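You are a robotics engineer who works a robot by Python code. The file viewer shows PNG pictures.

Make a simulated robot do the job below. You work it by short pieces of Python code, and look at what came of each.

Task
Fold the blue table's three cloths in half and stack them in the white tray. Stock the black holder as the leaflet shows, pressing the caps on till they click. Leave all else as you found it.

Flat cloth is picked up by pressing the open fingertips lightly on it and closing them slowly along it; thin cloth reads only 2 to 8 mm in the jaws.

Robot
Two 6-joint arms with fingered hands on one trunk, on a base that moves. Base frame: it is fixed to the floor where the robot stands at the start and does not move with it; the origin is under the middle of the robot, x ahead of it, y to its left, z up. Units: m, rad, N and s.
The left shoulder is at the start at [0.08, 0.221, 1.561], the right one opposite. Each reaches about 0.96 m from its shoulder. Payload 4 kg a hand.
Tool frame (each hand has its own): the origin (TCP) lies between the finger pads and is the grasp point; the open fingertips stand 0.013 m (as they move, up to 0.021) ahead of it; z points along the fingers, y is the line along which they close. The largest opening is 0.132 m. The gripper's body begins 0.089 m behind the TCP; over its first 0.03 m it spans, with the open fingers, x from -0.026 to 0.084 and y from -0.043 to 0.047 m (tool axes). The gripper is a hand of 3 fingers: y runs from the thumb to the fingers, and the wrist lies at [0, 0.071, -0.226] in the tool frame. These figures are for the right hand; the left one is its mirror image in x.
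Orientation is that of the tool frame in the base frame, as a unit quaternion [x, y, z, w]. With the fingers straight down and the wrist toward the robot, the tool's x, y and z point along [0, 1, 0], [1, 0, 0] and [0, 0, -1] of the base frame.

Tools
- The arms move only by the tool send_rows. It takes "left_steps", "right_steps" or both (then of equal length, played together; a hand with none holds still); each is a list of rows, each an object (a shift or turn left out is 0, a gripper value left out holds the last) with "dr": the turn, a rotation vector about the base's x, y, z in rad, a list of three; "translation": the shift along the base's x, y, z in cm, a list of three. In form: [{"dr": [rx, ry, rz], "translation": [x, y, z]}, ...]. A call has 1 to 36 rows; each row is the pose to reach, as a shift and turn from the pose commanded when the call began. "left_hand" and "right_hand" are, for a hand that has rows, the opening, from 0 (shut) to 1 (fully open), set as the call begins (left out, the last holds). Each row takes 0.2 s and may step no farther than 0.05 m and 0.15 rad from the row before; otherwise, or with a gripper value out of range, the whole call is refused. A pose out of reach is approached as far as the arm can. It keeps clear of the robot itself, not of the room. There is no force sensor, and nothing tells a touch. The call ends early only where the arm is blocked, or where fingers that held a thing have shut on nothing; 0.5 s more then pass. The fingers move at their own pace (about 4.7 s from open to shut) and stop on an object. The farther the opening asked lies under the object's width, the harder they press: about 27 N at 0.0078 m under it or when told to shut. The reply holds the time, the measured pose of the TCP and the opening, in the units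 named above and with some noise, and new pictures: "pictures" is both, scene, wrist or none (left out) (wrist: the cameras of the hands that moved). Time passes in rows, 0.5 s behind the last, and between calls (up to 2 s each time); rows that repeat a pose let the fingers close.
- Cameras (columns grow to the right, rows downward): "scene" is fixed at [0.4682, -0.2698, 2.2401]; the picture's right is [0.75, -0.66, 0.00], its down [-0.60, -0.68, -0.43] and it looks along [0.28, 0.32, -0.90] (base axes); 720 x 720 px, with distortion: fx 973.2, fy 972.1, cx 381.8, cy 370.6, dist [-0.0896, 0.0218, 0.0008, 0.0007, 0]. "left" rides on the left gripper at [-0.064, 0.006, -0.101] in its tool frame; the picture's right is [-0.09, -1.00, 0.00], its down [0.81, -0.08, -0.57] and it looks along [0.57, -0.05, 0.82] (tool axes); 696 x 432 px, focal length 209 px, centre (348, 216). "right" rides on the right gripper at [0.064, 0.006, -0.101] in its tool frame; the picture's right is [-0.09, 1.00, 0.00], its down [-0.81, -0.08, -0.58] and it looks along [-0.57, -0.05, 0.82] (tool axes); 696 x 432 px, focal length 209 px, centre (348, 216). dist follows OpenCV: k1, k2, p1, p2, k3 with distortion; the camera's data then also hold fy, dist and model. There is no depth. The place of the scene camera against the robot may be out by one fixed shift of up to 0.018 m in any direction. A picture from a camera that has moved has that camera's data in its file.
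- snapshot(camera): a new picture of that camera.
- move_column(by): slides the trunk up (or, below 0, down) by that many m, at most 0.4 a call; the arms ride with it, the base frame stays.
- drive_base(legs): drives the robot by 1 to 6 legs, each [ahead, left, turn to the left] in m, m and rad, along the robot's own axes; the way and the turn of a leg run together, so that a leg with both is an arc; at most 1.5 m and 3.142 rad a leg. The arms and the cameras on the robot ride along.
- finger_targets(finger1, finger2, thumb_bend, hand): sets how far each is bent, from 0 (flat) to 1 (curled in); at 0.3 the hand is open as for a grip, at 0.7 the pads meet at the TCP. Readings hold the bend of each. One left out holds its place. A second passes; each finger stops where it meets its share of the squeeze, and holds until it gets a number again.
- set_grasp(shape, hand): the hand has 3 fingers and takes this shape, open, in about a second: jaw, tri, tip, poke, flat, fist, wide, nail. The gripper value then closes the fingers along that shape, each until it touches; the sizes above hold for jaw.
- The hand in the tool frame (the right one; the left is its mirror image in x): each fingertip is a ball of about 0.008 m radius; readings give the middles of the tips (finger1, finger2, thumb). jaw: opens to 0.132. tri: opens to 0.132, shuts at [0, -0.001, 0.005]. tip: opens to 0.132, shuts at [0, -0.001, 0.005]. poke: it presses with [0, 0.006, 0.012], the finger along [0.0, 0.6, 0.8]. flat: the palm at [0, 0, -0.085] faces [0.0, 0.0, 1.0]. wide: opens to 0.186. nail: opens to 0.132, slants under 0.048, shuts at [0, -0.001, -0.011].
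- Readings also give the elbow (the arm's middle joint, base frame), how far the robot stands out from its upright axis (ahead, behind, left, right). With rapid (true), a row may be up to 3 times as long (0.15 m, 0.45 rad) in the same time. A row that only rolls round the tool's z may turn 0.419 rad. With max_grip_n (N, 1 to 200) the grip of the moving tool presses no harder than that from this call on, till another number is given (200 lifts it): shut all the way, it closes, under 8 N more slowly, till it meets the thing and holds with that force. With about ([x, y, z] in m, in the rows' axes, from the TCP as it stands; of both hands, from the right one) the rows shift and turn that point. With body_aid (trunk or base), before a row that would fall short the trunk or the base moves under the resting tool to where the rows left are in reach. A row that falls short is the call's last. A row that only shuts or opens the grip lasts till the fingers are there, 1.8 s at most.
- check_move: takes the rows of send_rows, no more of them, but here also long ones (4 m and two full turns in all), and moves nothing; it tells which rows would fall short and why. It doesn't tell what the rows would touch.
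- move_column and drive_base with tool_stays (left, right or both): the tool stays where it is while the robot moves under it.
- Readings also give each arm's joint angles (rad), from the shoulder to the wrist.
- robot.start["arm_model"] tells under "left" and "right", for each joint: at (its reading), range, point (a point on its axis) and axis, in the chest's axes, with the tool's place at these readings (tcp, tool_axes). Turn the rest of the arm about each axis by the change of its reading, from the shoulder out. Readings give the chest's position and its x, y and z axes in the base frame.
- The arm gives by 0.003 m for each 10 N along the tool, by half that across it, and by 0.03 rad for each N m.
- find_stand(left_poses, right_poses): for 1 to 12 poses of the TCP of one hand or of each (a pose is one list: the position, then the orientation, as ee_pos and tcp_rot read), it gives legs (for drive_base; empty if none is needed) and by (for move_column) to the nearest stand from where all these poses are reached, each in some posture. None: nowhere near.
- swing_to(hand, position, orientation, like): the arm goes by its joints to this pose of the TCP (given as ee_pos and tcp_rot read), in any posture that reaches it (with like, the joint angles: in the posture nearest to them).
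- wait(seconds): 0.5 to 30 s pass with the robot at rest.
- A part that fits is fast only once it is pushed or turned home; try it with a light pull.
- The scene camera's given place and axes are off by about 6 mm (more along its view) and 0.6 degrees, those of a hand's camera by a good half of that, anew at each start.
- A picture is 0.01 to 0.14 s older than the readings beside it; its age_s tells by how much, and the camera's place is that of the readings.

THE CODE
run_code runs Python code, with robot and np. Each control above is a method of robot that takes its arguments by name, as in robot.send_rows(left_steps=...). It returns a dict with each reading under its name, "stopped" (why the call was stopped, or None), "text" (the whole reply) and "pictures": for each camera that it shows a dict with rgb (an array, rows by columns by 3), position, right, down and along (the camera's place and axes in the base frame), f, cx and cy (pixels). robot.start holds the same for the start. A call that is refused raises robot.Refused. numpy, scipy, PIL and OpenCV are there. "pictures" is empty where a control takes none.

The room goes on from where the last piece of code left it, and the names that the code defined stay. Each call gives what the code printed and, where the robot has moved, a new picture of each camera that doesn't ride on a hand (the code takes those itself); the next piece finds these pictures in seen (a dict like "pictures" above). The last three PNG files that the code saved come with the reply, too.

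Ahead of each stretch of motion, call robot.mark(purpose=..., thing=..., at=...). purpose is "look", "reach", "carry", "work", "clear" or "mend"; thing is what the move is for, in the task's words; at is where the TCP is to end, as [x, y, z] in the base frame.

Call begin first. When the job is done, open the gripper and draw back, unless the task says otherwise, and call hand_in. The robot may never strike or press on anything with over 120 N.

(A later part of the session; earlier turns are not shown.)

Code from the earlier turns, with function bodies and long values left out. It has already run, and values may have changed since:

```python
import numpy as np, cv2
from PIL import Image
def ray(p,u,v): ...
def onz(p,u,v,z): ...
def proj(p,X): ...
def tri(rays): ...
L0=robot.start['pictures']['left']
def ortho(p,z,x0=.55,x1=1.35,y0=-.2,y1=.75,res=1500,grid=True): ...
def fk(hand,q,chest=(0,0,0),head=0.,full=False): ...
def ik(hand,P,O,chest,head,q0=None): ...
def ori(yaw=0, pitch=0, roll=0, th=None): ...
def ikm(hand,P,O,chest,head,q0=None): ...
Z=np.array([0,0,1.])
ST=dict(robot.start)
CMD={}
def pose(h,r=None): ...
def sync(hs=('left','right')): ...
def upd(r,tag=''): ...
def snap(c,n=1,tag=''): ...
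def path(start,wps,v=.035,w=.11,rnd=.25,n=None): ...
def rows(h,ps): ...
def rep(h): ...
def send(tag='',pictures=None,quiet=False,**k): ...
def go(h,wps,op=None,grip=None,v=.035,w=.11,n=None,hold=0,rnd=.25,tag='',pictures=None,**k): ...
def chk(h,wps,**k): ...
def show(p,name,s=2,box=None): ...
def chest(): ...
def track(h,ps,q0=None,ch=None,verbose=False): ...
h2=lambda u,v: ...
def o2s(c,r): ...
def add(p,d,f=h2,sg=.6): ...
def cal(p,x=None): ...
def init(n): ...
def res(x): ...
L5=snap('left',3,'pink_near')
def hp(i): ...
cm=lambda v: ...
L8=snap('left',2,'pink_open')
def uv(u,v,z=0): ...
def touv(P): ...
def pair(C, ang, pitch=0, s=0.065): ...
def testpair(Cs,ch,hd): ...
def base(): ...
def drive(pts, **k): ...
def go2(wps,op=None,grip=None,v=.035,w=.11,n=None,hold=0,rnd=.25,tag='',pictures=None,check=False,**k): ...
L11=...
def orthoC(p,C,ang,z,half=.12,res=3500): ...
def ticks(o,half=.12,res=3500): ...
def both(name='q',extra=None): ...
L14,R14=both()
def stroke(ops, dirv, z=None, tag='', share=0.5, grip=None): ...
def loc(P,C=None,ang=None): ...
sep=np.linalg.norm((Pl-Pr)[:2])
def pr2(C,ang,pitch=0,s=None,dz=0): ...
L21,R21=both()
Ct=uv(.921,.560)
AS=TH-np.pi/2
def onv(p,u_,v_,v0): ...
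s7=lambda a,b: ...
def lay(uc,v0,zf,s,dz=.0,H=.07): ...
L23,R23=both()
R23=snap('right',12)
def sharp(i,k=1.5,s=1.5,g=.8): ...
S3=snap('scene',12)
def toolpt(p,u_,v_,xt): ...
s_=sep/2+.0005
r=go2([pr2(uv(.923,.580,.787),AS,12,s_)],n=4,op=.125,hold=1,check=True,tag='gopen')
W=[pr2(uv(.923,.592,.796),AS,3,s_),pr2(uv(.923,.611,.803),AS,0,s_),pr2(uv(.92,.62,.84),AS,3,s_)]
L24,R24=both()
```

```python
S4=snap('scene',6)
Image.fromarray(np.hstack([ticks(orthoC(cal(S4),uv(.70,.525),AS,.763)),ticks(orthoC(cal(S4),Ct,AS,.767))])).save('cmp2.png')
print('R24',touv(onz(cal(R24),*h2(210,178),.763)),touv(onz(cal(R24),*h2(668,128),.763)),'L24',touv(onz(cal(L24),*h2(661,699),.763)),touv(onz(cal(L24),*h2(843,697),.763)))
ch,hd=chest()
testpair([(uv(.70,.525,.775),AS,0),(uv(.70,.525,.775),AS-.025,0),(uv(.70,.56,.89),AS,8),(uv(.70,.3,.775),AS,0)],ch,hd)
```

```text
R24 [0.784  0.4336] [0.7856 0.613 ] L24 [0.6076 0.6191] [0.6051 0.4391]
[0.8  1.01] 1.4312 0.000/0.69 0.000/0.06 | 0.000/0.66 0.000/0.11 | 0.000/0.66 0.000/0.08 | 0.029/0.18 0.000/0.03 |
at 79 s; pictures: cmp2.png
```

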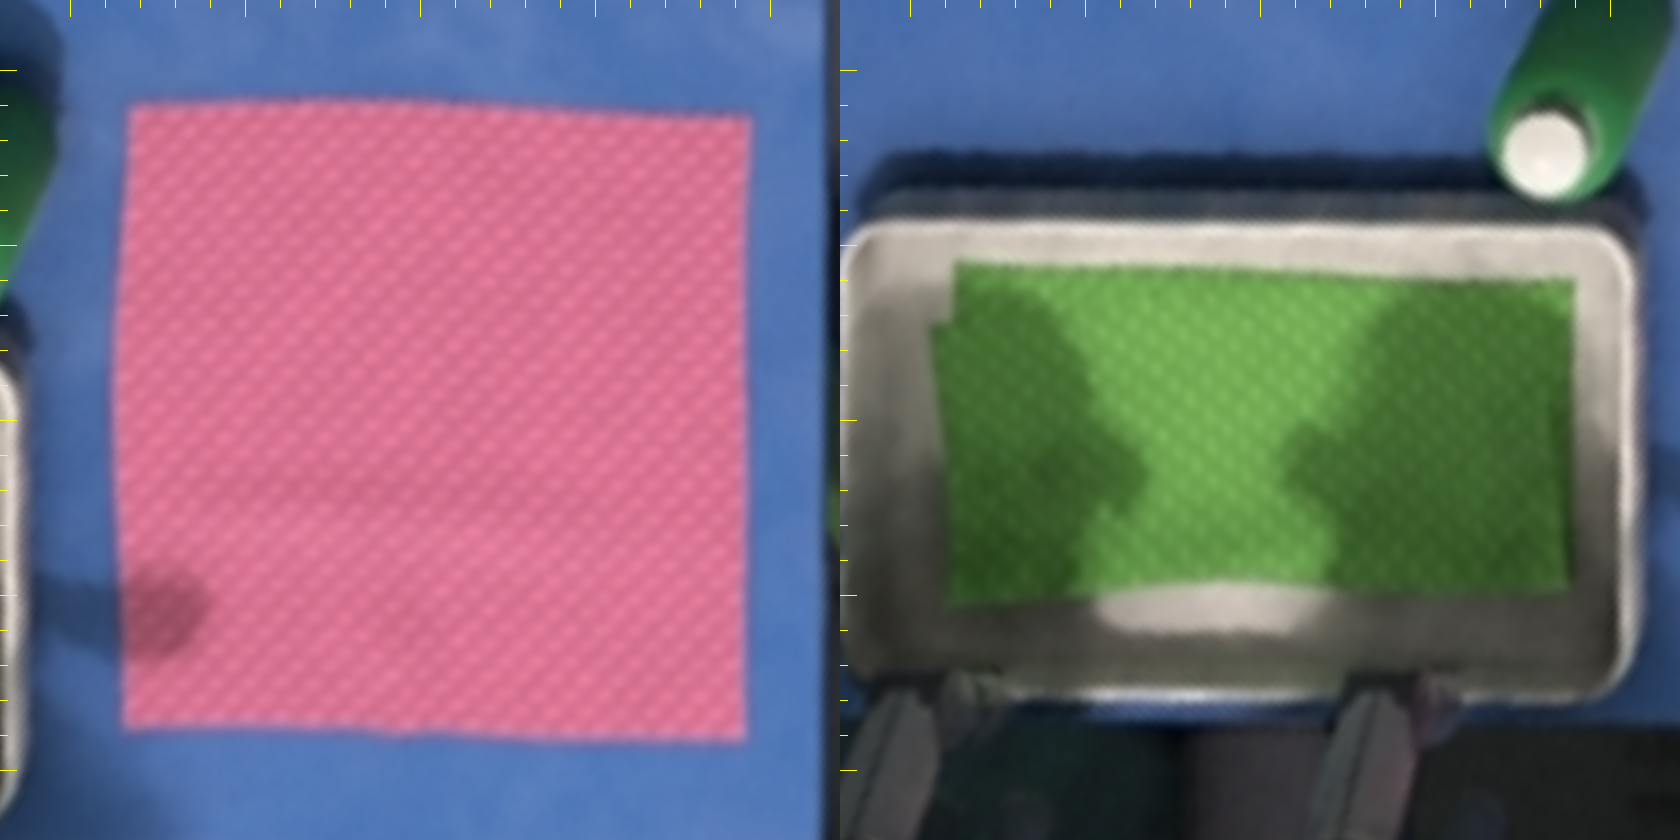

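```python
sync()
Cp2=uv(.696,.5255);AP=AS-.02
robot.mark(purpose='reach',thing='pink cloth',at=[*Cp2[:2],.775])
W=[pr2(uv(.73,.54,.835),AP,0,.064),pr2(Cp2+.79*Z,AP,-.4,.064),pr2(Cp2+.780*Z,AP,-.4,.064)]
r=go2(W,op=.53,v=.03,check=True,tag='pink2_near')
L25,R25=both()
Image.fromarray(np.hstack([ticks(orthoC(cal(L25),Cp2,AP,.763)),ticks(orthoC(cal(R25),Cp2,AP,.763))])).save('cmp2.png')
```

```text
left t=83.2 P [0.818  0.427  0.7798] err mm [-0.6 -0.  -0.2] rot [-0.003  0.001  0.001] w 0.0688 q [-0.69  0.14  1.38 -0.48 -0.98 -2.33] stop None
right t=83.2 P [0.6929 0.4453 0.7806] err mm [1.  0.  0.6] rot [-0.001  0.001  0.003] w 0.07 q [-0.14 -0.13  1.68 -0.14 -0.86 -2.92] stop None
at 83 s; pictures: scene, l.png, r.png, cmp2.png
```

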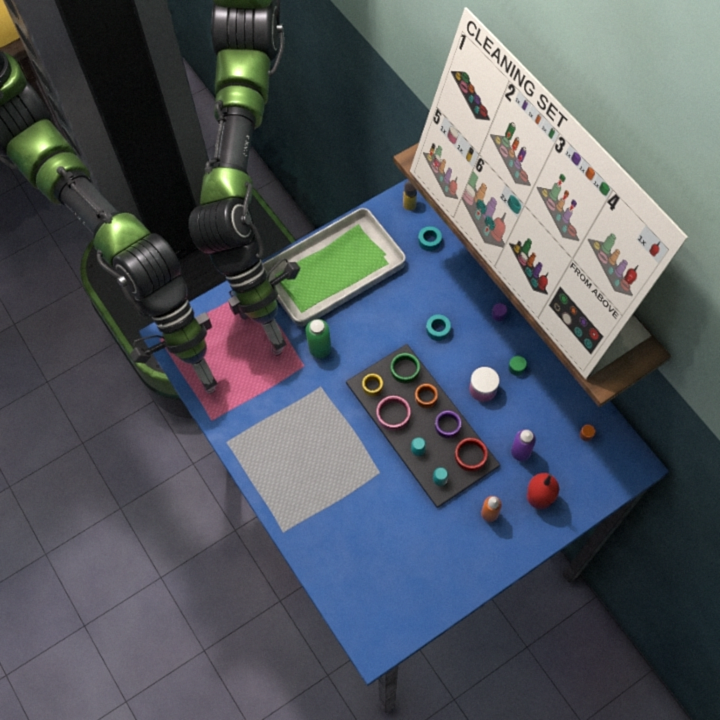

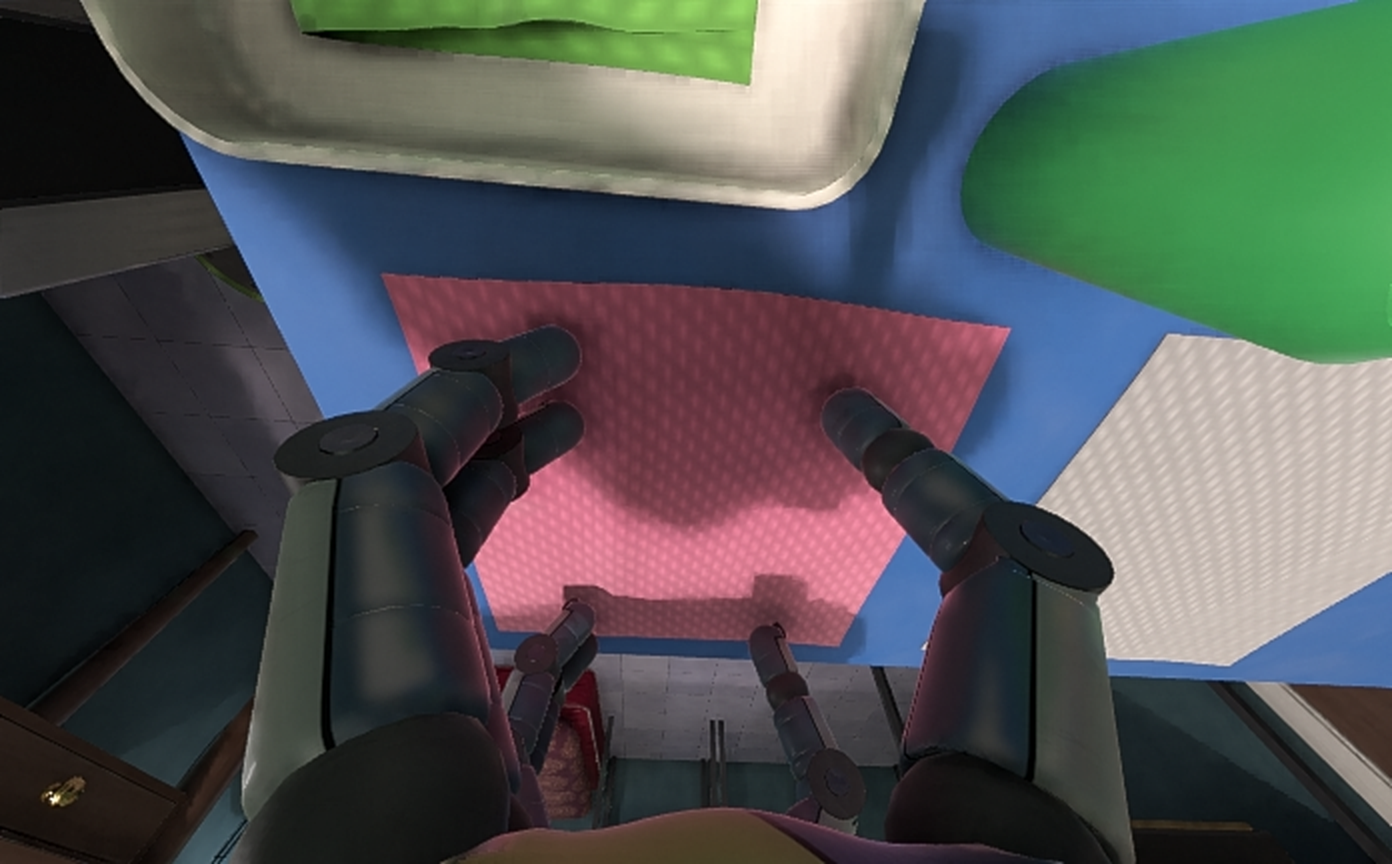

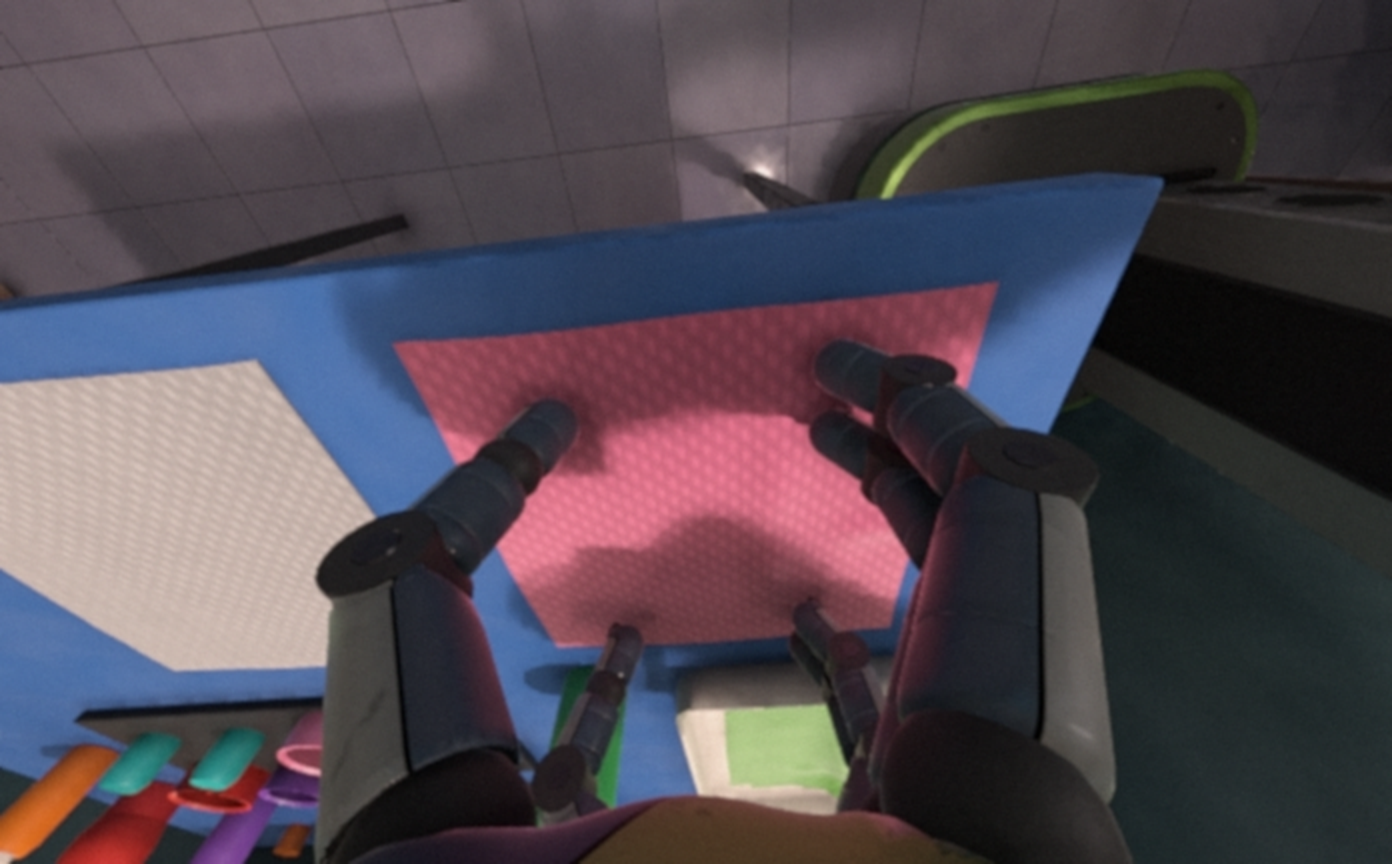

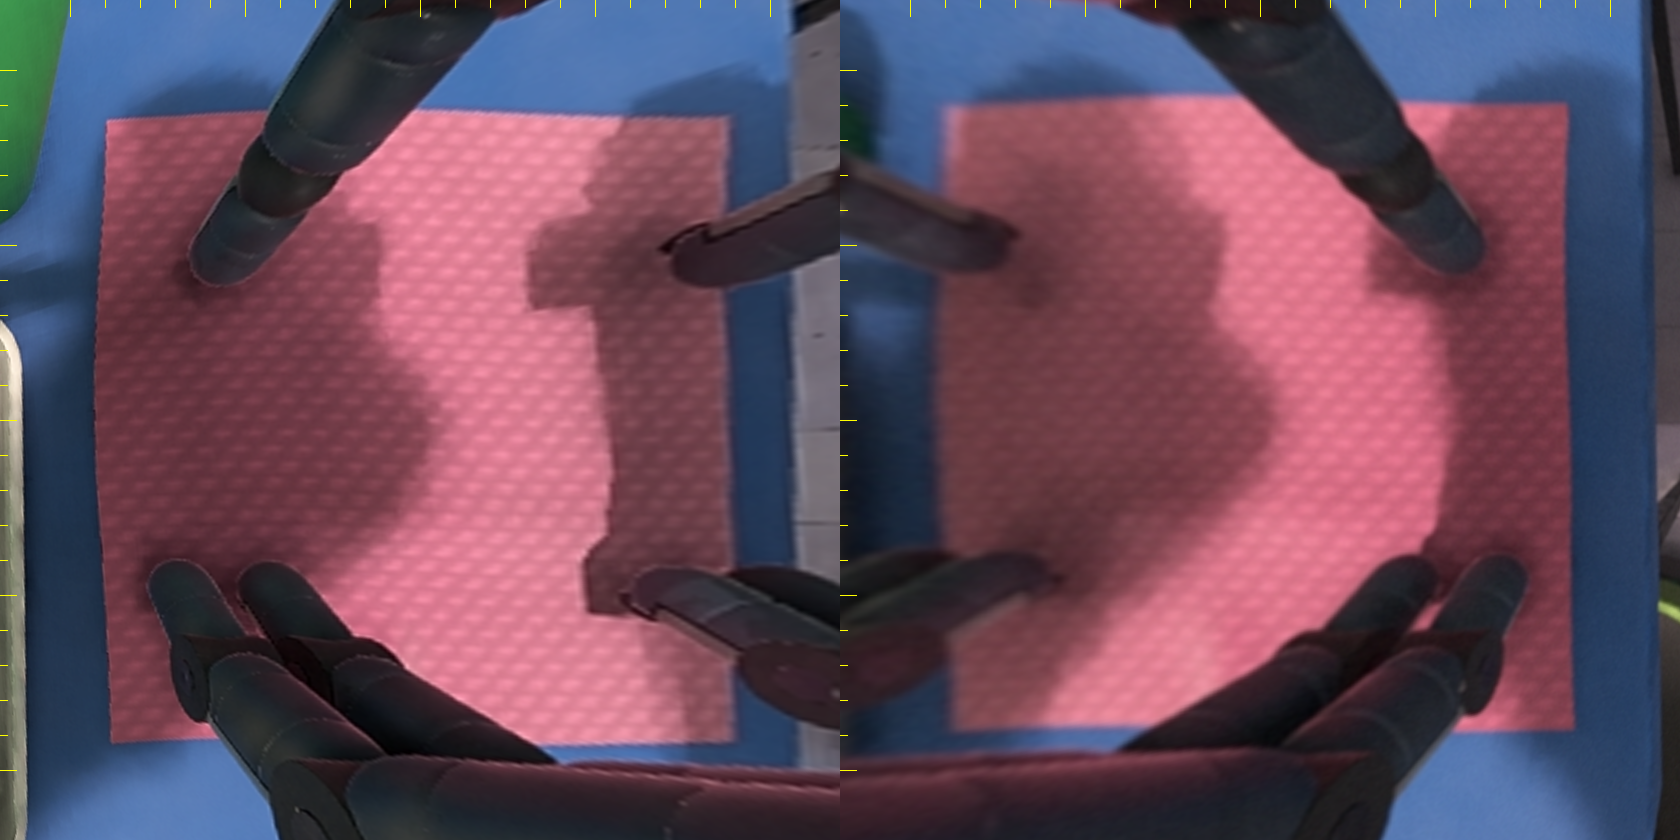

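```python
robot.mark(purpose='work',thing='pink cloth',at=[*Cp2[:2],.774])
AP_=np.array([np.cos(AP),np.sin(AP),0])
w=pr2(Cp2-.001*AP_+.7738*Z,AP,-.5,.064);w['right']=(w['right'][0]-.0006*Z,w['right'][1])
go2([w],n=2,tag='pink2_touch')
def fixstop():
    if ST['stopped']:
        for h in('left','right'):
            if h+' hand' in ST['stopped']: CMD[h]=pose(h)
go2([dict(CMD)],n=1,op=.35,tag='pink2_half');fixstop()
def look(C,ang):
    a,b=snap('left',2),snap('right',4)
    show(np.hstack([a['rgb'][100:360,170:530],b['rgb'][100:360,170:530]]),'q',2.3)
    Image.fromarray(np.hstack([ticks(orthoC(cal(a),C,ang,.763)),ticks(orthoC(cal(b),C,ang,.763))])).save('cmp2.png')
    for h in('left','right'): print(h,loc(ST[h+'_ee_pos'],C,ang),ST[h+'_ee_pos'][2],ST[h+'_width'],np.array(ST[h+'_fingertips'])[:,1])
    return a,b
L26,R26=look(Cp2,AP)
```

```text
left t=84.2 P [0.818  0.4278 0.7743] err mm [-0.7 -0.2  0.5] rot [-0.003 -0.001  0.001] w 0.0688 q [-0.69  0.14  1.35 -0.49 -0.97 -2.32] stop None
right t=84.2 P [0.6927 0.4461 0.7749] err mm [ 0.7 -0.1  1.7] rot [-0.001  0.003  0.003] w 0.07 q [-0.14 -0.13  1.66 -0.15 -0.85 -2.91] stop None
left t=85.3 P [0.8181 0.4276 0.7744] err mm [-0.6 -0.4  0.6] rot [-0.003 -0.001  0.001] w 0.0424 q [-0.69  0.14  1.36 -0.49 -0.97 -2.32] stop stopped in row 1 (left hand): the held thing left the tool; the commanded pose is now the measured one
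right t=85.3 P [0.6928 0.4464 0.7738] err mm [0.8 0.2 0.6] rot [-0.003  0.001  0.003] w 0.0244 q [-0.14 -0.13  1.66 -0.15 -0.84 -2.91] stop stopped in row 1 (left hand): the held thing left the tool; the commanded pose is now the measured one
  !! stopped in row 1 (left hand): the held thing left the tool; the commanded pose is now the measured one ["left joints allow a turn about the tool's z of: [0.349, -0.698]", "right joints allow a turn about the tool's z of: [0.698, 0.0]"]
left [-0.0005  0.0635] 0.7744 0.0424 [ 0.0289  0.0294 -0.0293]
right [-0.0013 -0.0632] 0.7738 0.0244 [ 0.0111  0.0112 -0.0068]
at 86 s; pictures: scene, q.png, cmp2.png
```

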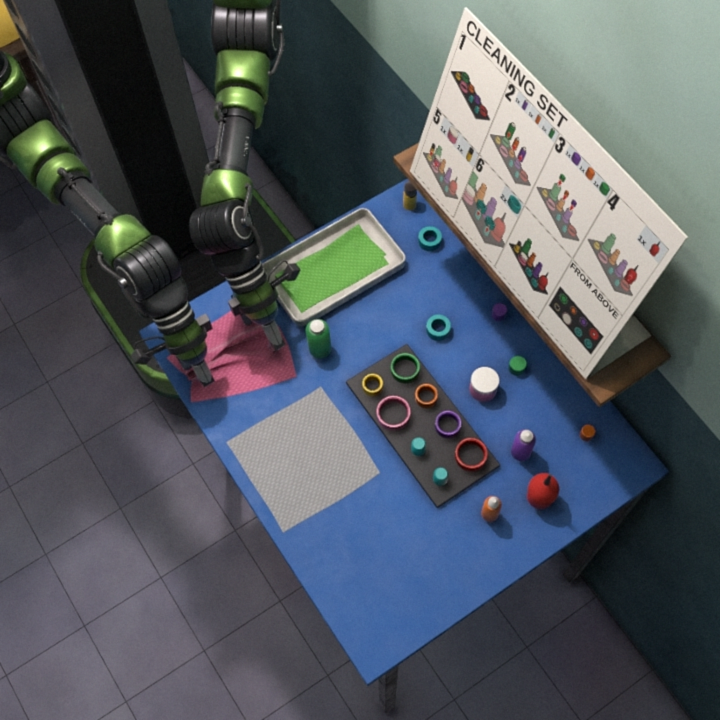

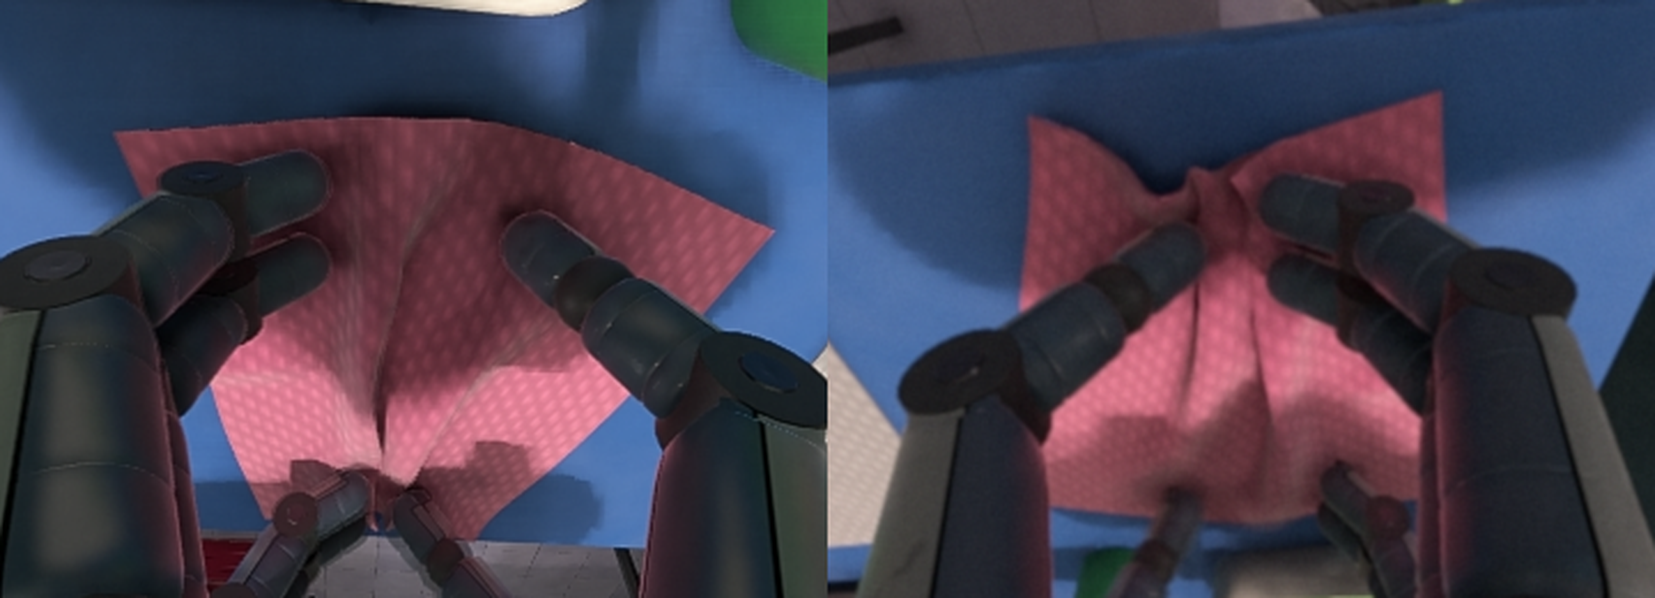

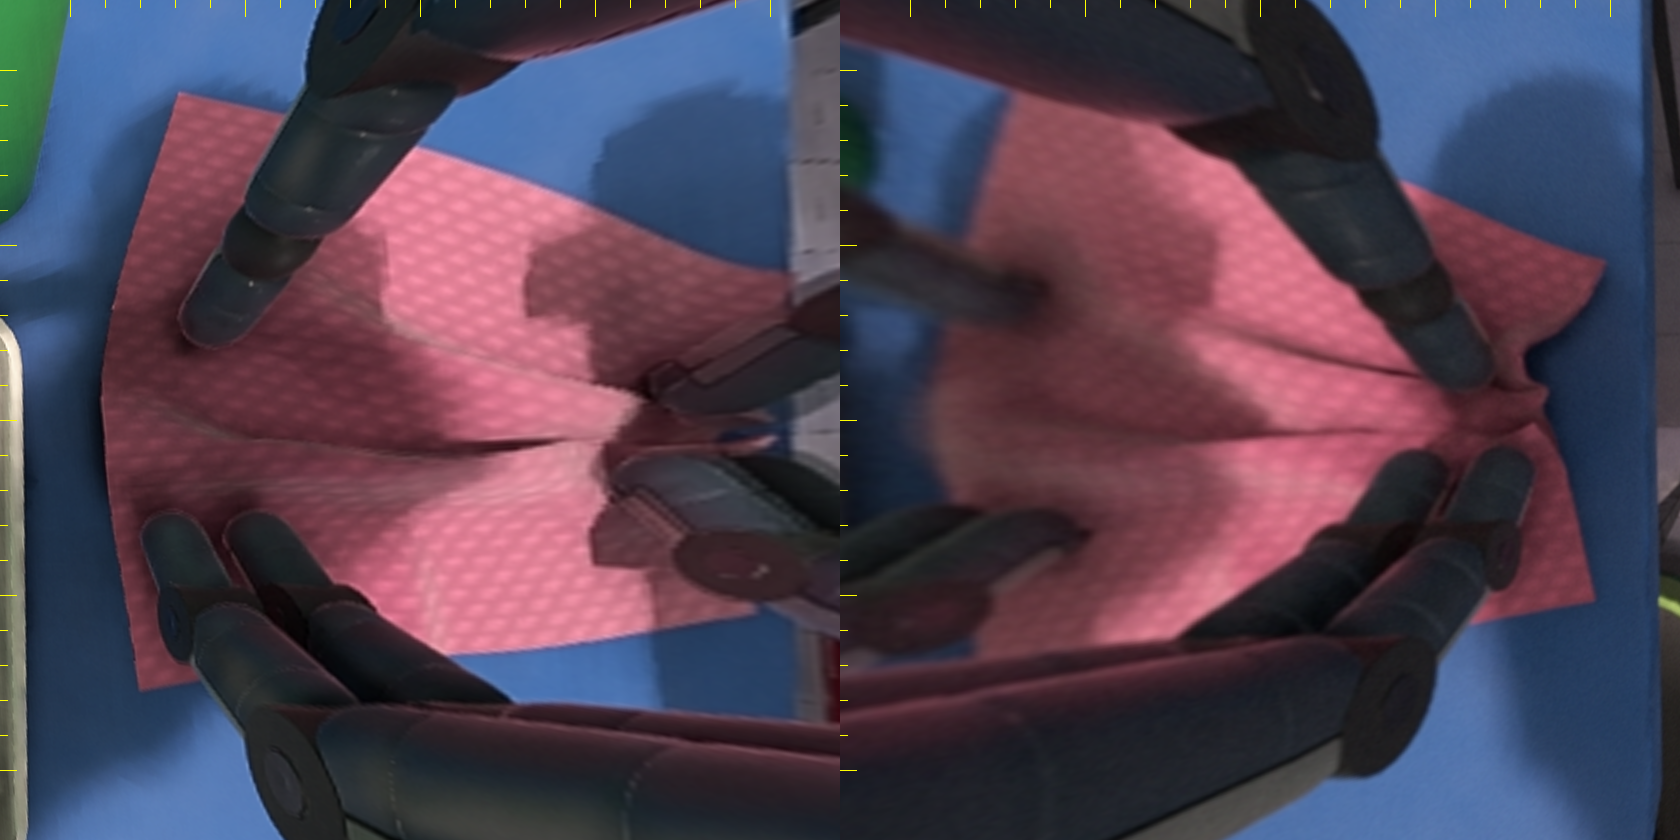

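```python
robot.mark(purpose='mend',thing='pink cloth',at=[*Cp2[:2],.775])
go('right',[CMD['right']],n=1,op=.42,tag='p_ropen')
sync()
go2([{h:(CMD[h][0]+.018*Z,CMD[h][1]) for h in CMD}],n=3,tag='p_lift')
L27,R27=look(Cp2,AP)
```

```text
right t=87.5 P [0.6927 0.4463 0.7736] err mm [0.7 0.1 0.4] rot [-0.003  0.001  0.003] w 0.0392 q [-0.14 -0.13  1.66 -0.15 -0.84 -2.91] stop None
left t=89.4 P [0.8182 0.4271 0.7922] err mm [-0.1 -0.5 -0.3] rot [-0.    -0.     0.002] w 0.0468 q [-0.69  0.13  1.42 -0.47 -1.02 -2.35] stop None
right t=89.4 P [0.6921 0.4462 0.7913] err mm [-0.6 -0.1 -0.3] rot [0. 0. 0.] w 0.0552 q [-0.13 -0.14  1.71 -0.14 -0.9  -2.92] stop None
left [-0.      0.0636] 0.7922 0.0468 [ 0.0311  0.032  -0.0324]
right [-0.001  -0.0639] 0.7913 0.0552 [ 0.0363  0.0356 -0.0364]
at 89 s; pictures: scene, q.png, cmp2.png
```

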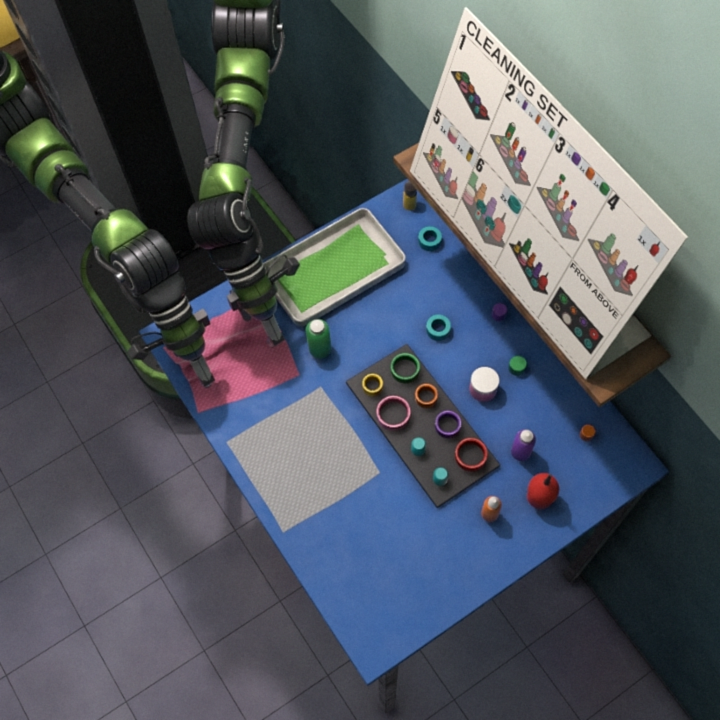

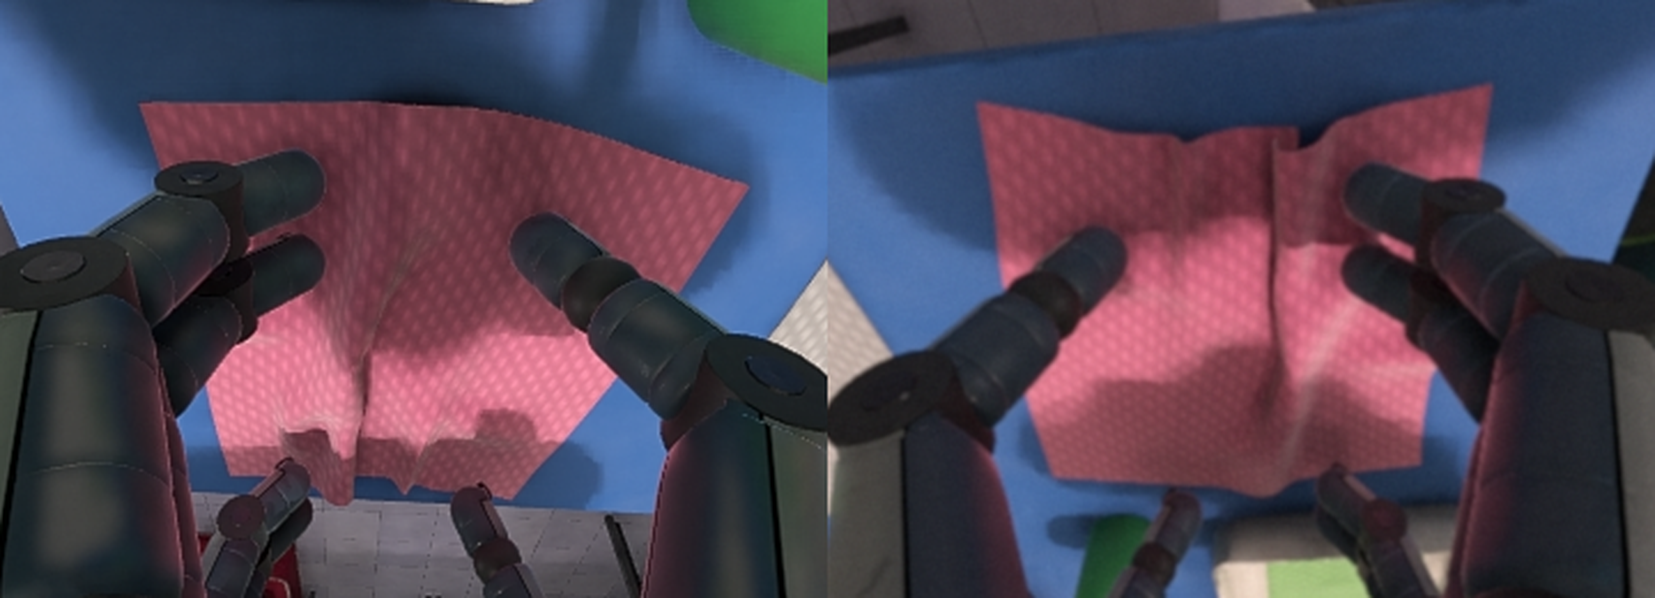

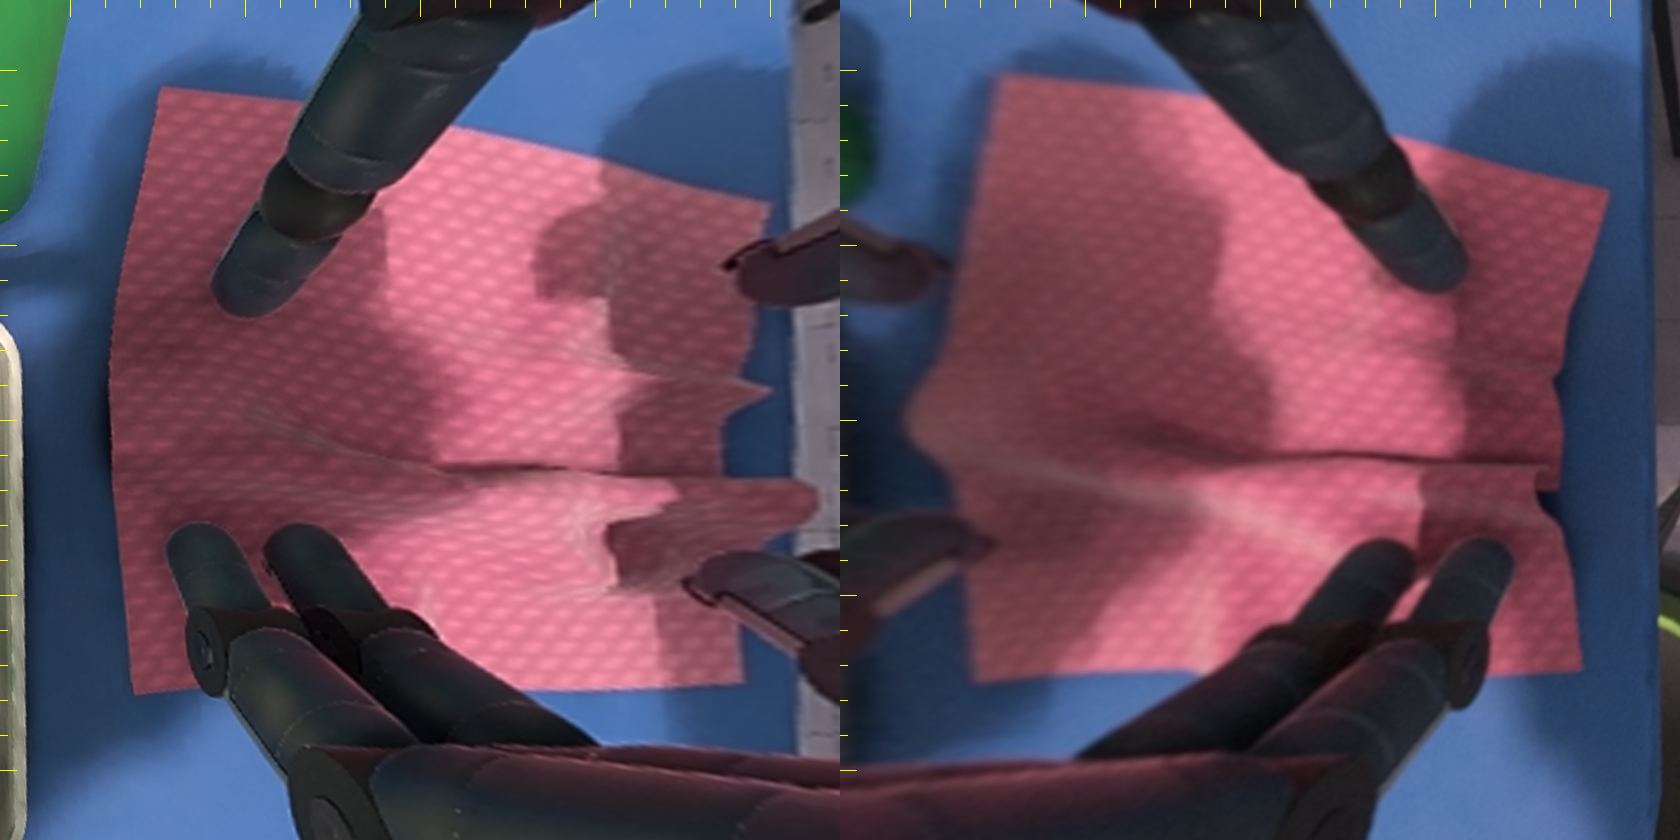

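```python
LP=np.array([-np.sin(AP),np.cos(AP),0])
robot.mark(purpose='work',thing='pink cloth',at=[*Cp2[:2],.774])
sync()
Pl=Cp2+.009*AP_+.062*LP+.7738*Z;Ol=ori(180,-.8,0,AP-.03)
go('left',[(Pl+.012*Z,Ol)],n=3,op=.485,hold=1,tag='p_l1',quiet=True)
go('left',[(Pl,Ol)],n=2,tag='p_l2')
a=snap('left',2)
go('left',[(Pl,Ol)],n=1,op=.25,tag='p_l3');fixstop()
L28,R28=look(Cp2,AP)
Image.fromarray(np.hstack([ticks(orthoC(cal(a),Cp2,AP,.763)),ticks(orthoC(cal(L28),Cp2,AP,.763))])).save('cmp2.png')
```

```text
left t=91.8 P [0.8155 0.4187 0.7744] err mm [0.2 0.3 0.6] rot [-0.004  0.002  0.001] w 0.0632 q [-0.67  0.16  1.33 -0.46 -0.94 -2.37] stop None
left t=93.3 P [0.8157 0.419  0.7734] err mm [ 0.4  0.6 -0.4] rot [-0.002  0.001 -0.001] w 0.0156 q [-0.67  0.16  1.33 -0.46 -0.94 -2.37] stop None
left [0.0083 0.0623] 0.7734 0.0156 [ 0.0117  0.0114 -0.0107]
right [-0.001 -0.064] 0.7913 0.0552 [ 0.0363  0.0356 -0.0364]
at 93 s; pictures: scene, q.png, cmp2.png
```

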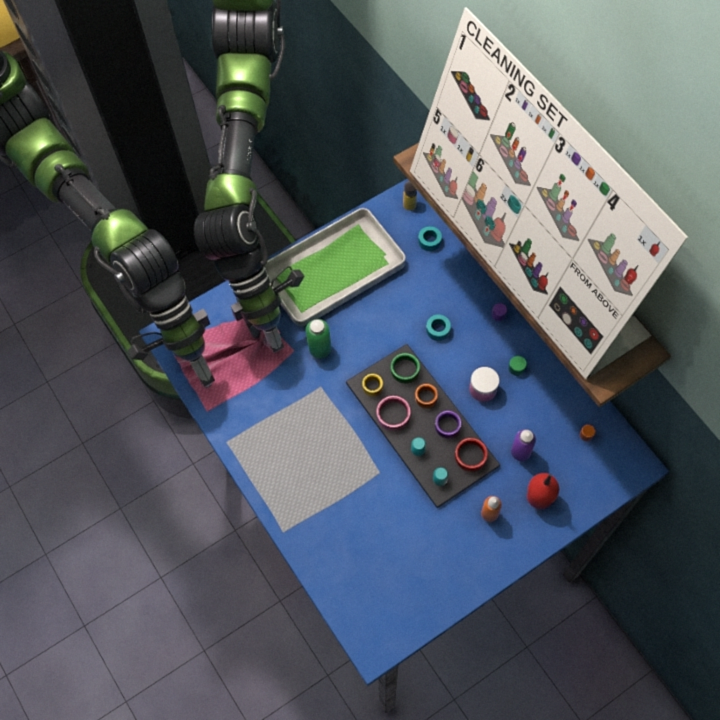

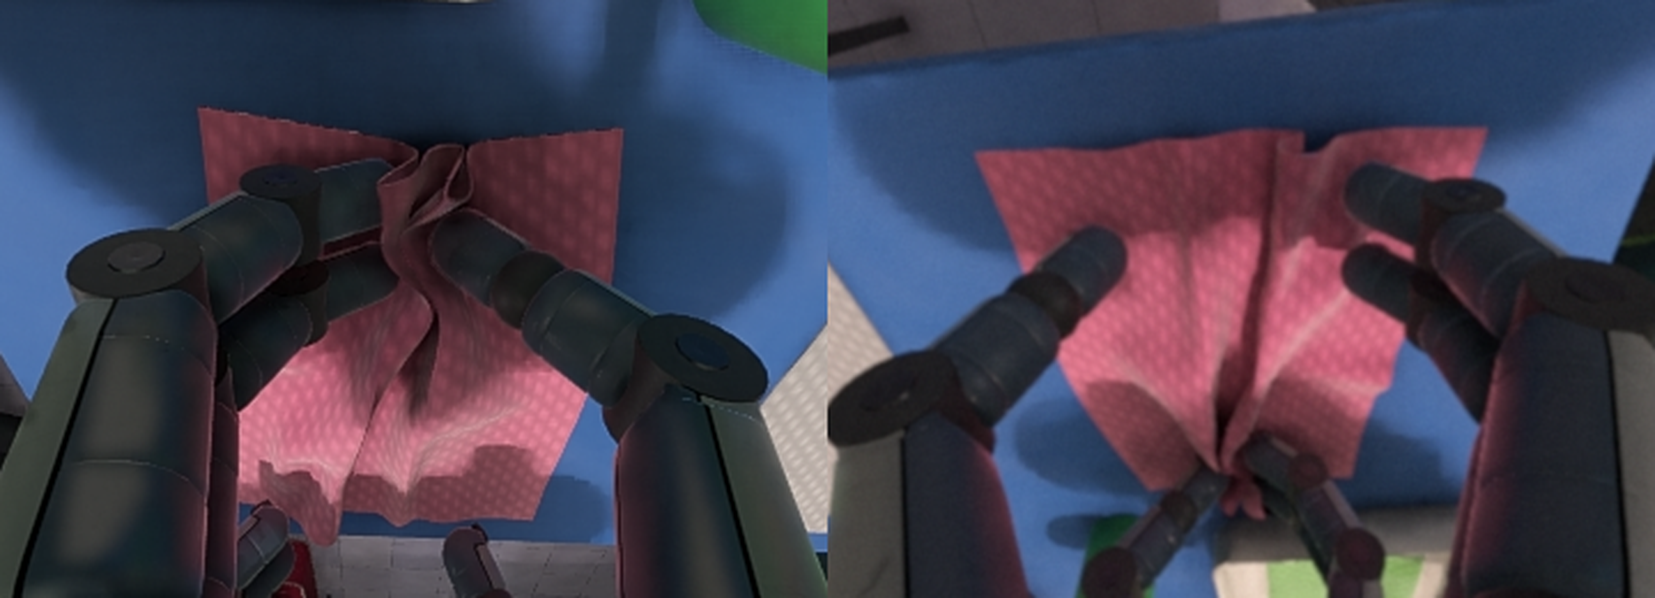

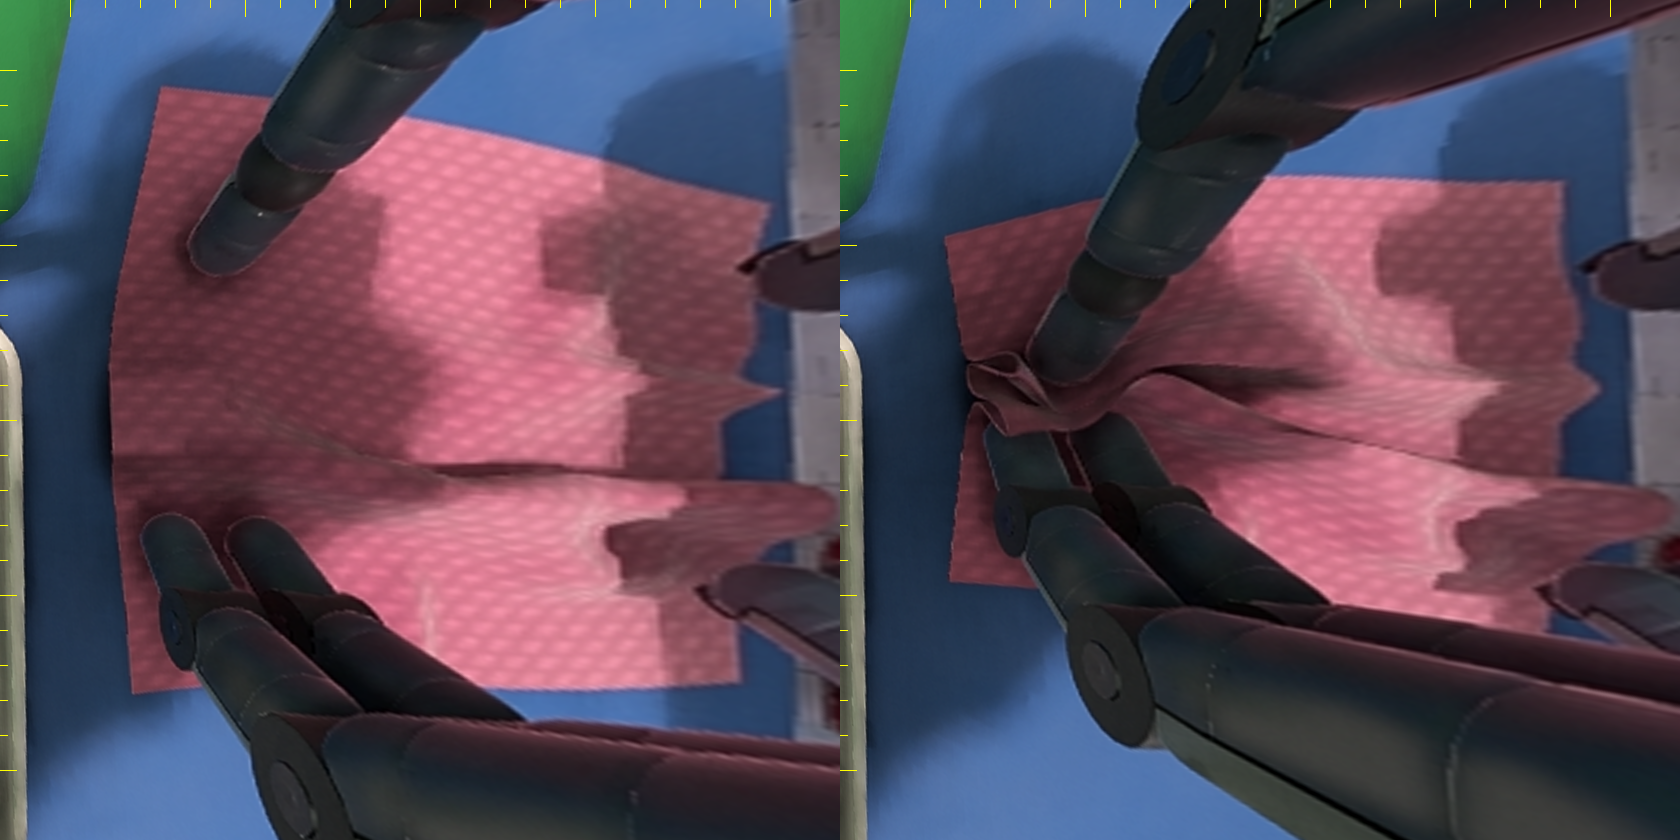

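```python
robot.mark(purpose='mend',thing='pink cloth',at=[*Cp2[:2],.82])
P,O=CMD['left']
go('left',[(P,O)],n=1,op=0,tag='p_lshut',quiet=True);fixstop()
go('left',[(P+.05*Z-.006*LP-.004*AP_,O)],v=.015,tag='p_lraise')
L29,R29=look(Cp2,AP)
```

```text
left t=96.0 P [0.8109 0.4236 0.8227] err mm [ 1.   0.4 -1.1] rot [-0.002  0.001 -0.001] w 0.0076 q [-0.68  0.14  1.49 -0.42 -1.08 -2.43] stop None
left [0.0045 0.0569] 0.8227 0.0076 [ 0.0065  0.0057 -0.0052]
right [-0.0009 -0.064 ] 0.7912 0.0552 [ 0.0363  0.0356 -0.0364]
at 96 s; pictures: scene, q.png, cmp2.png
```

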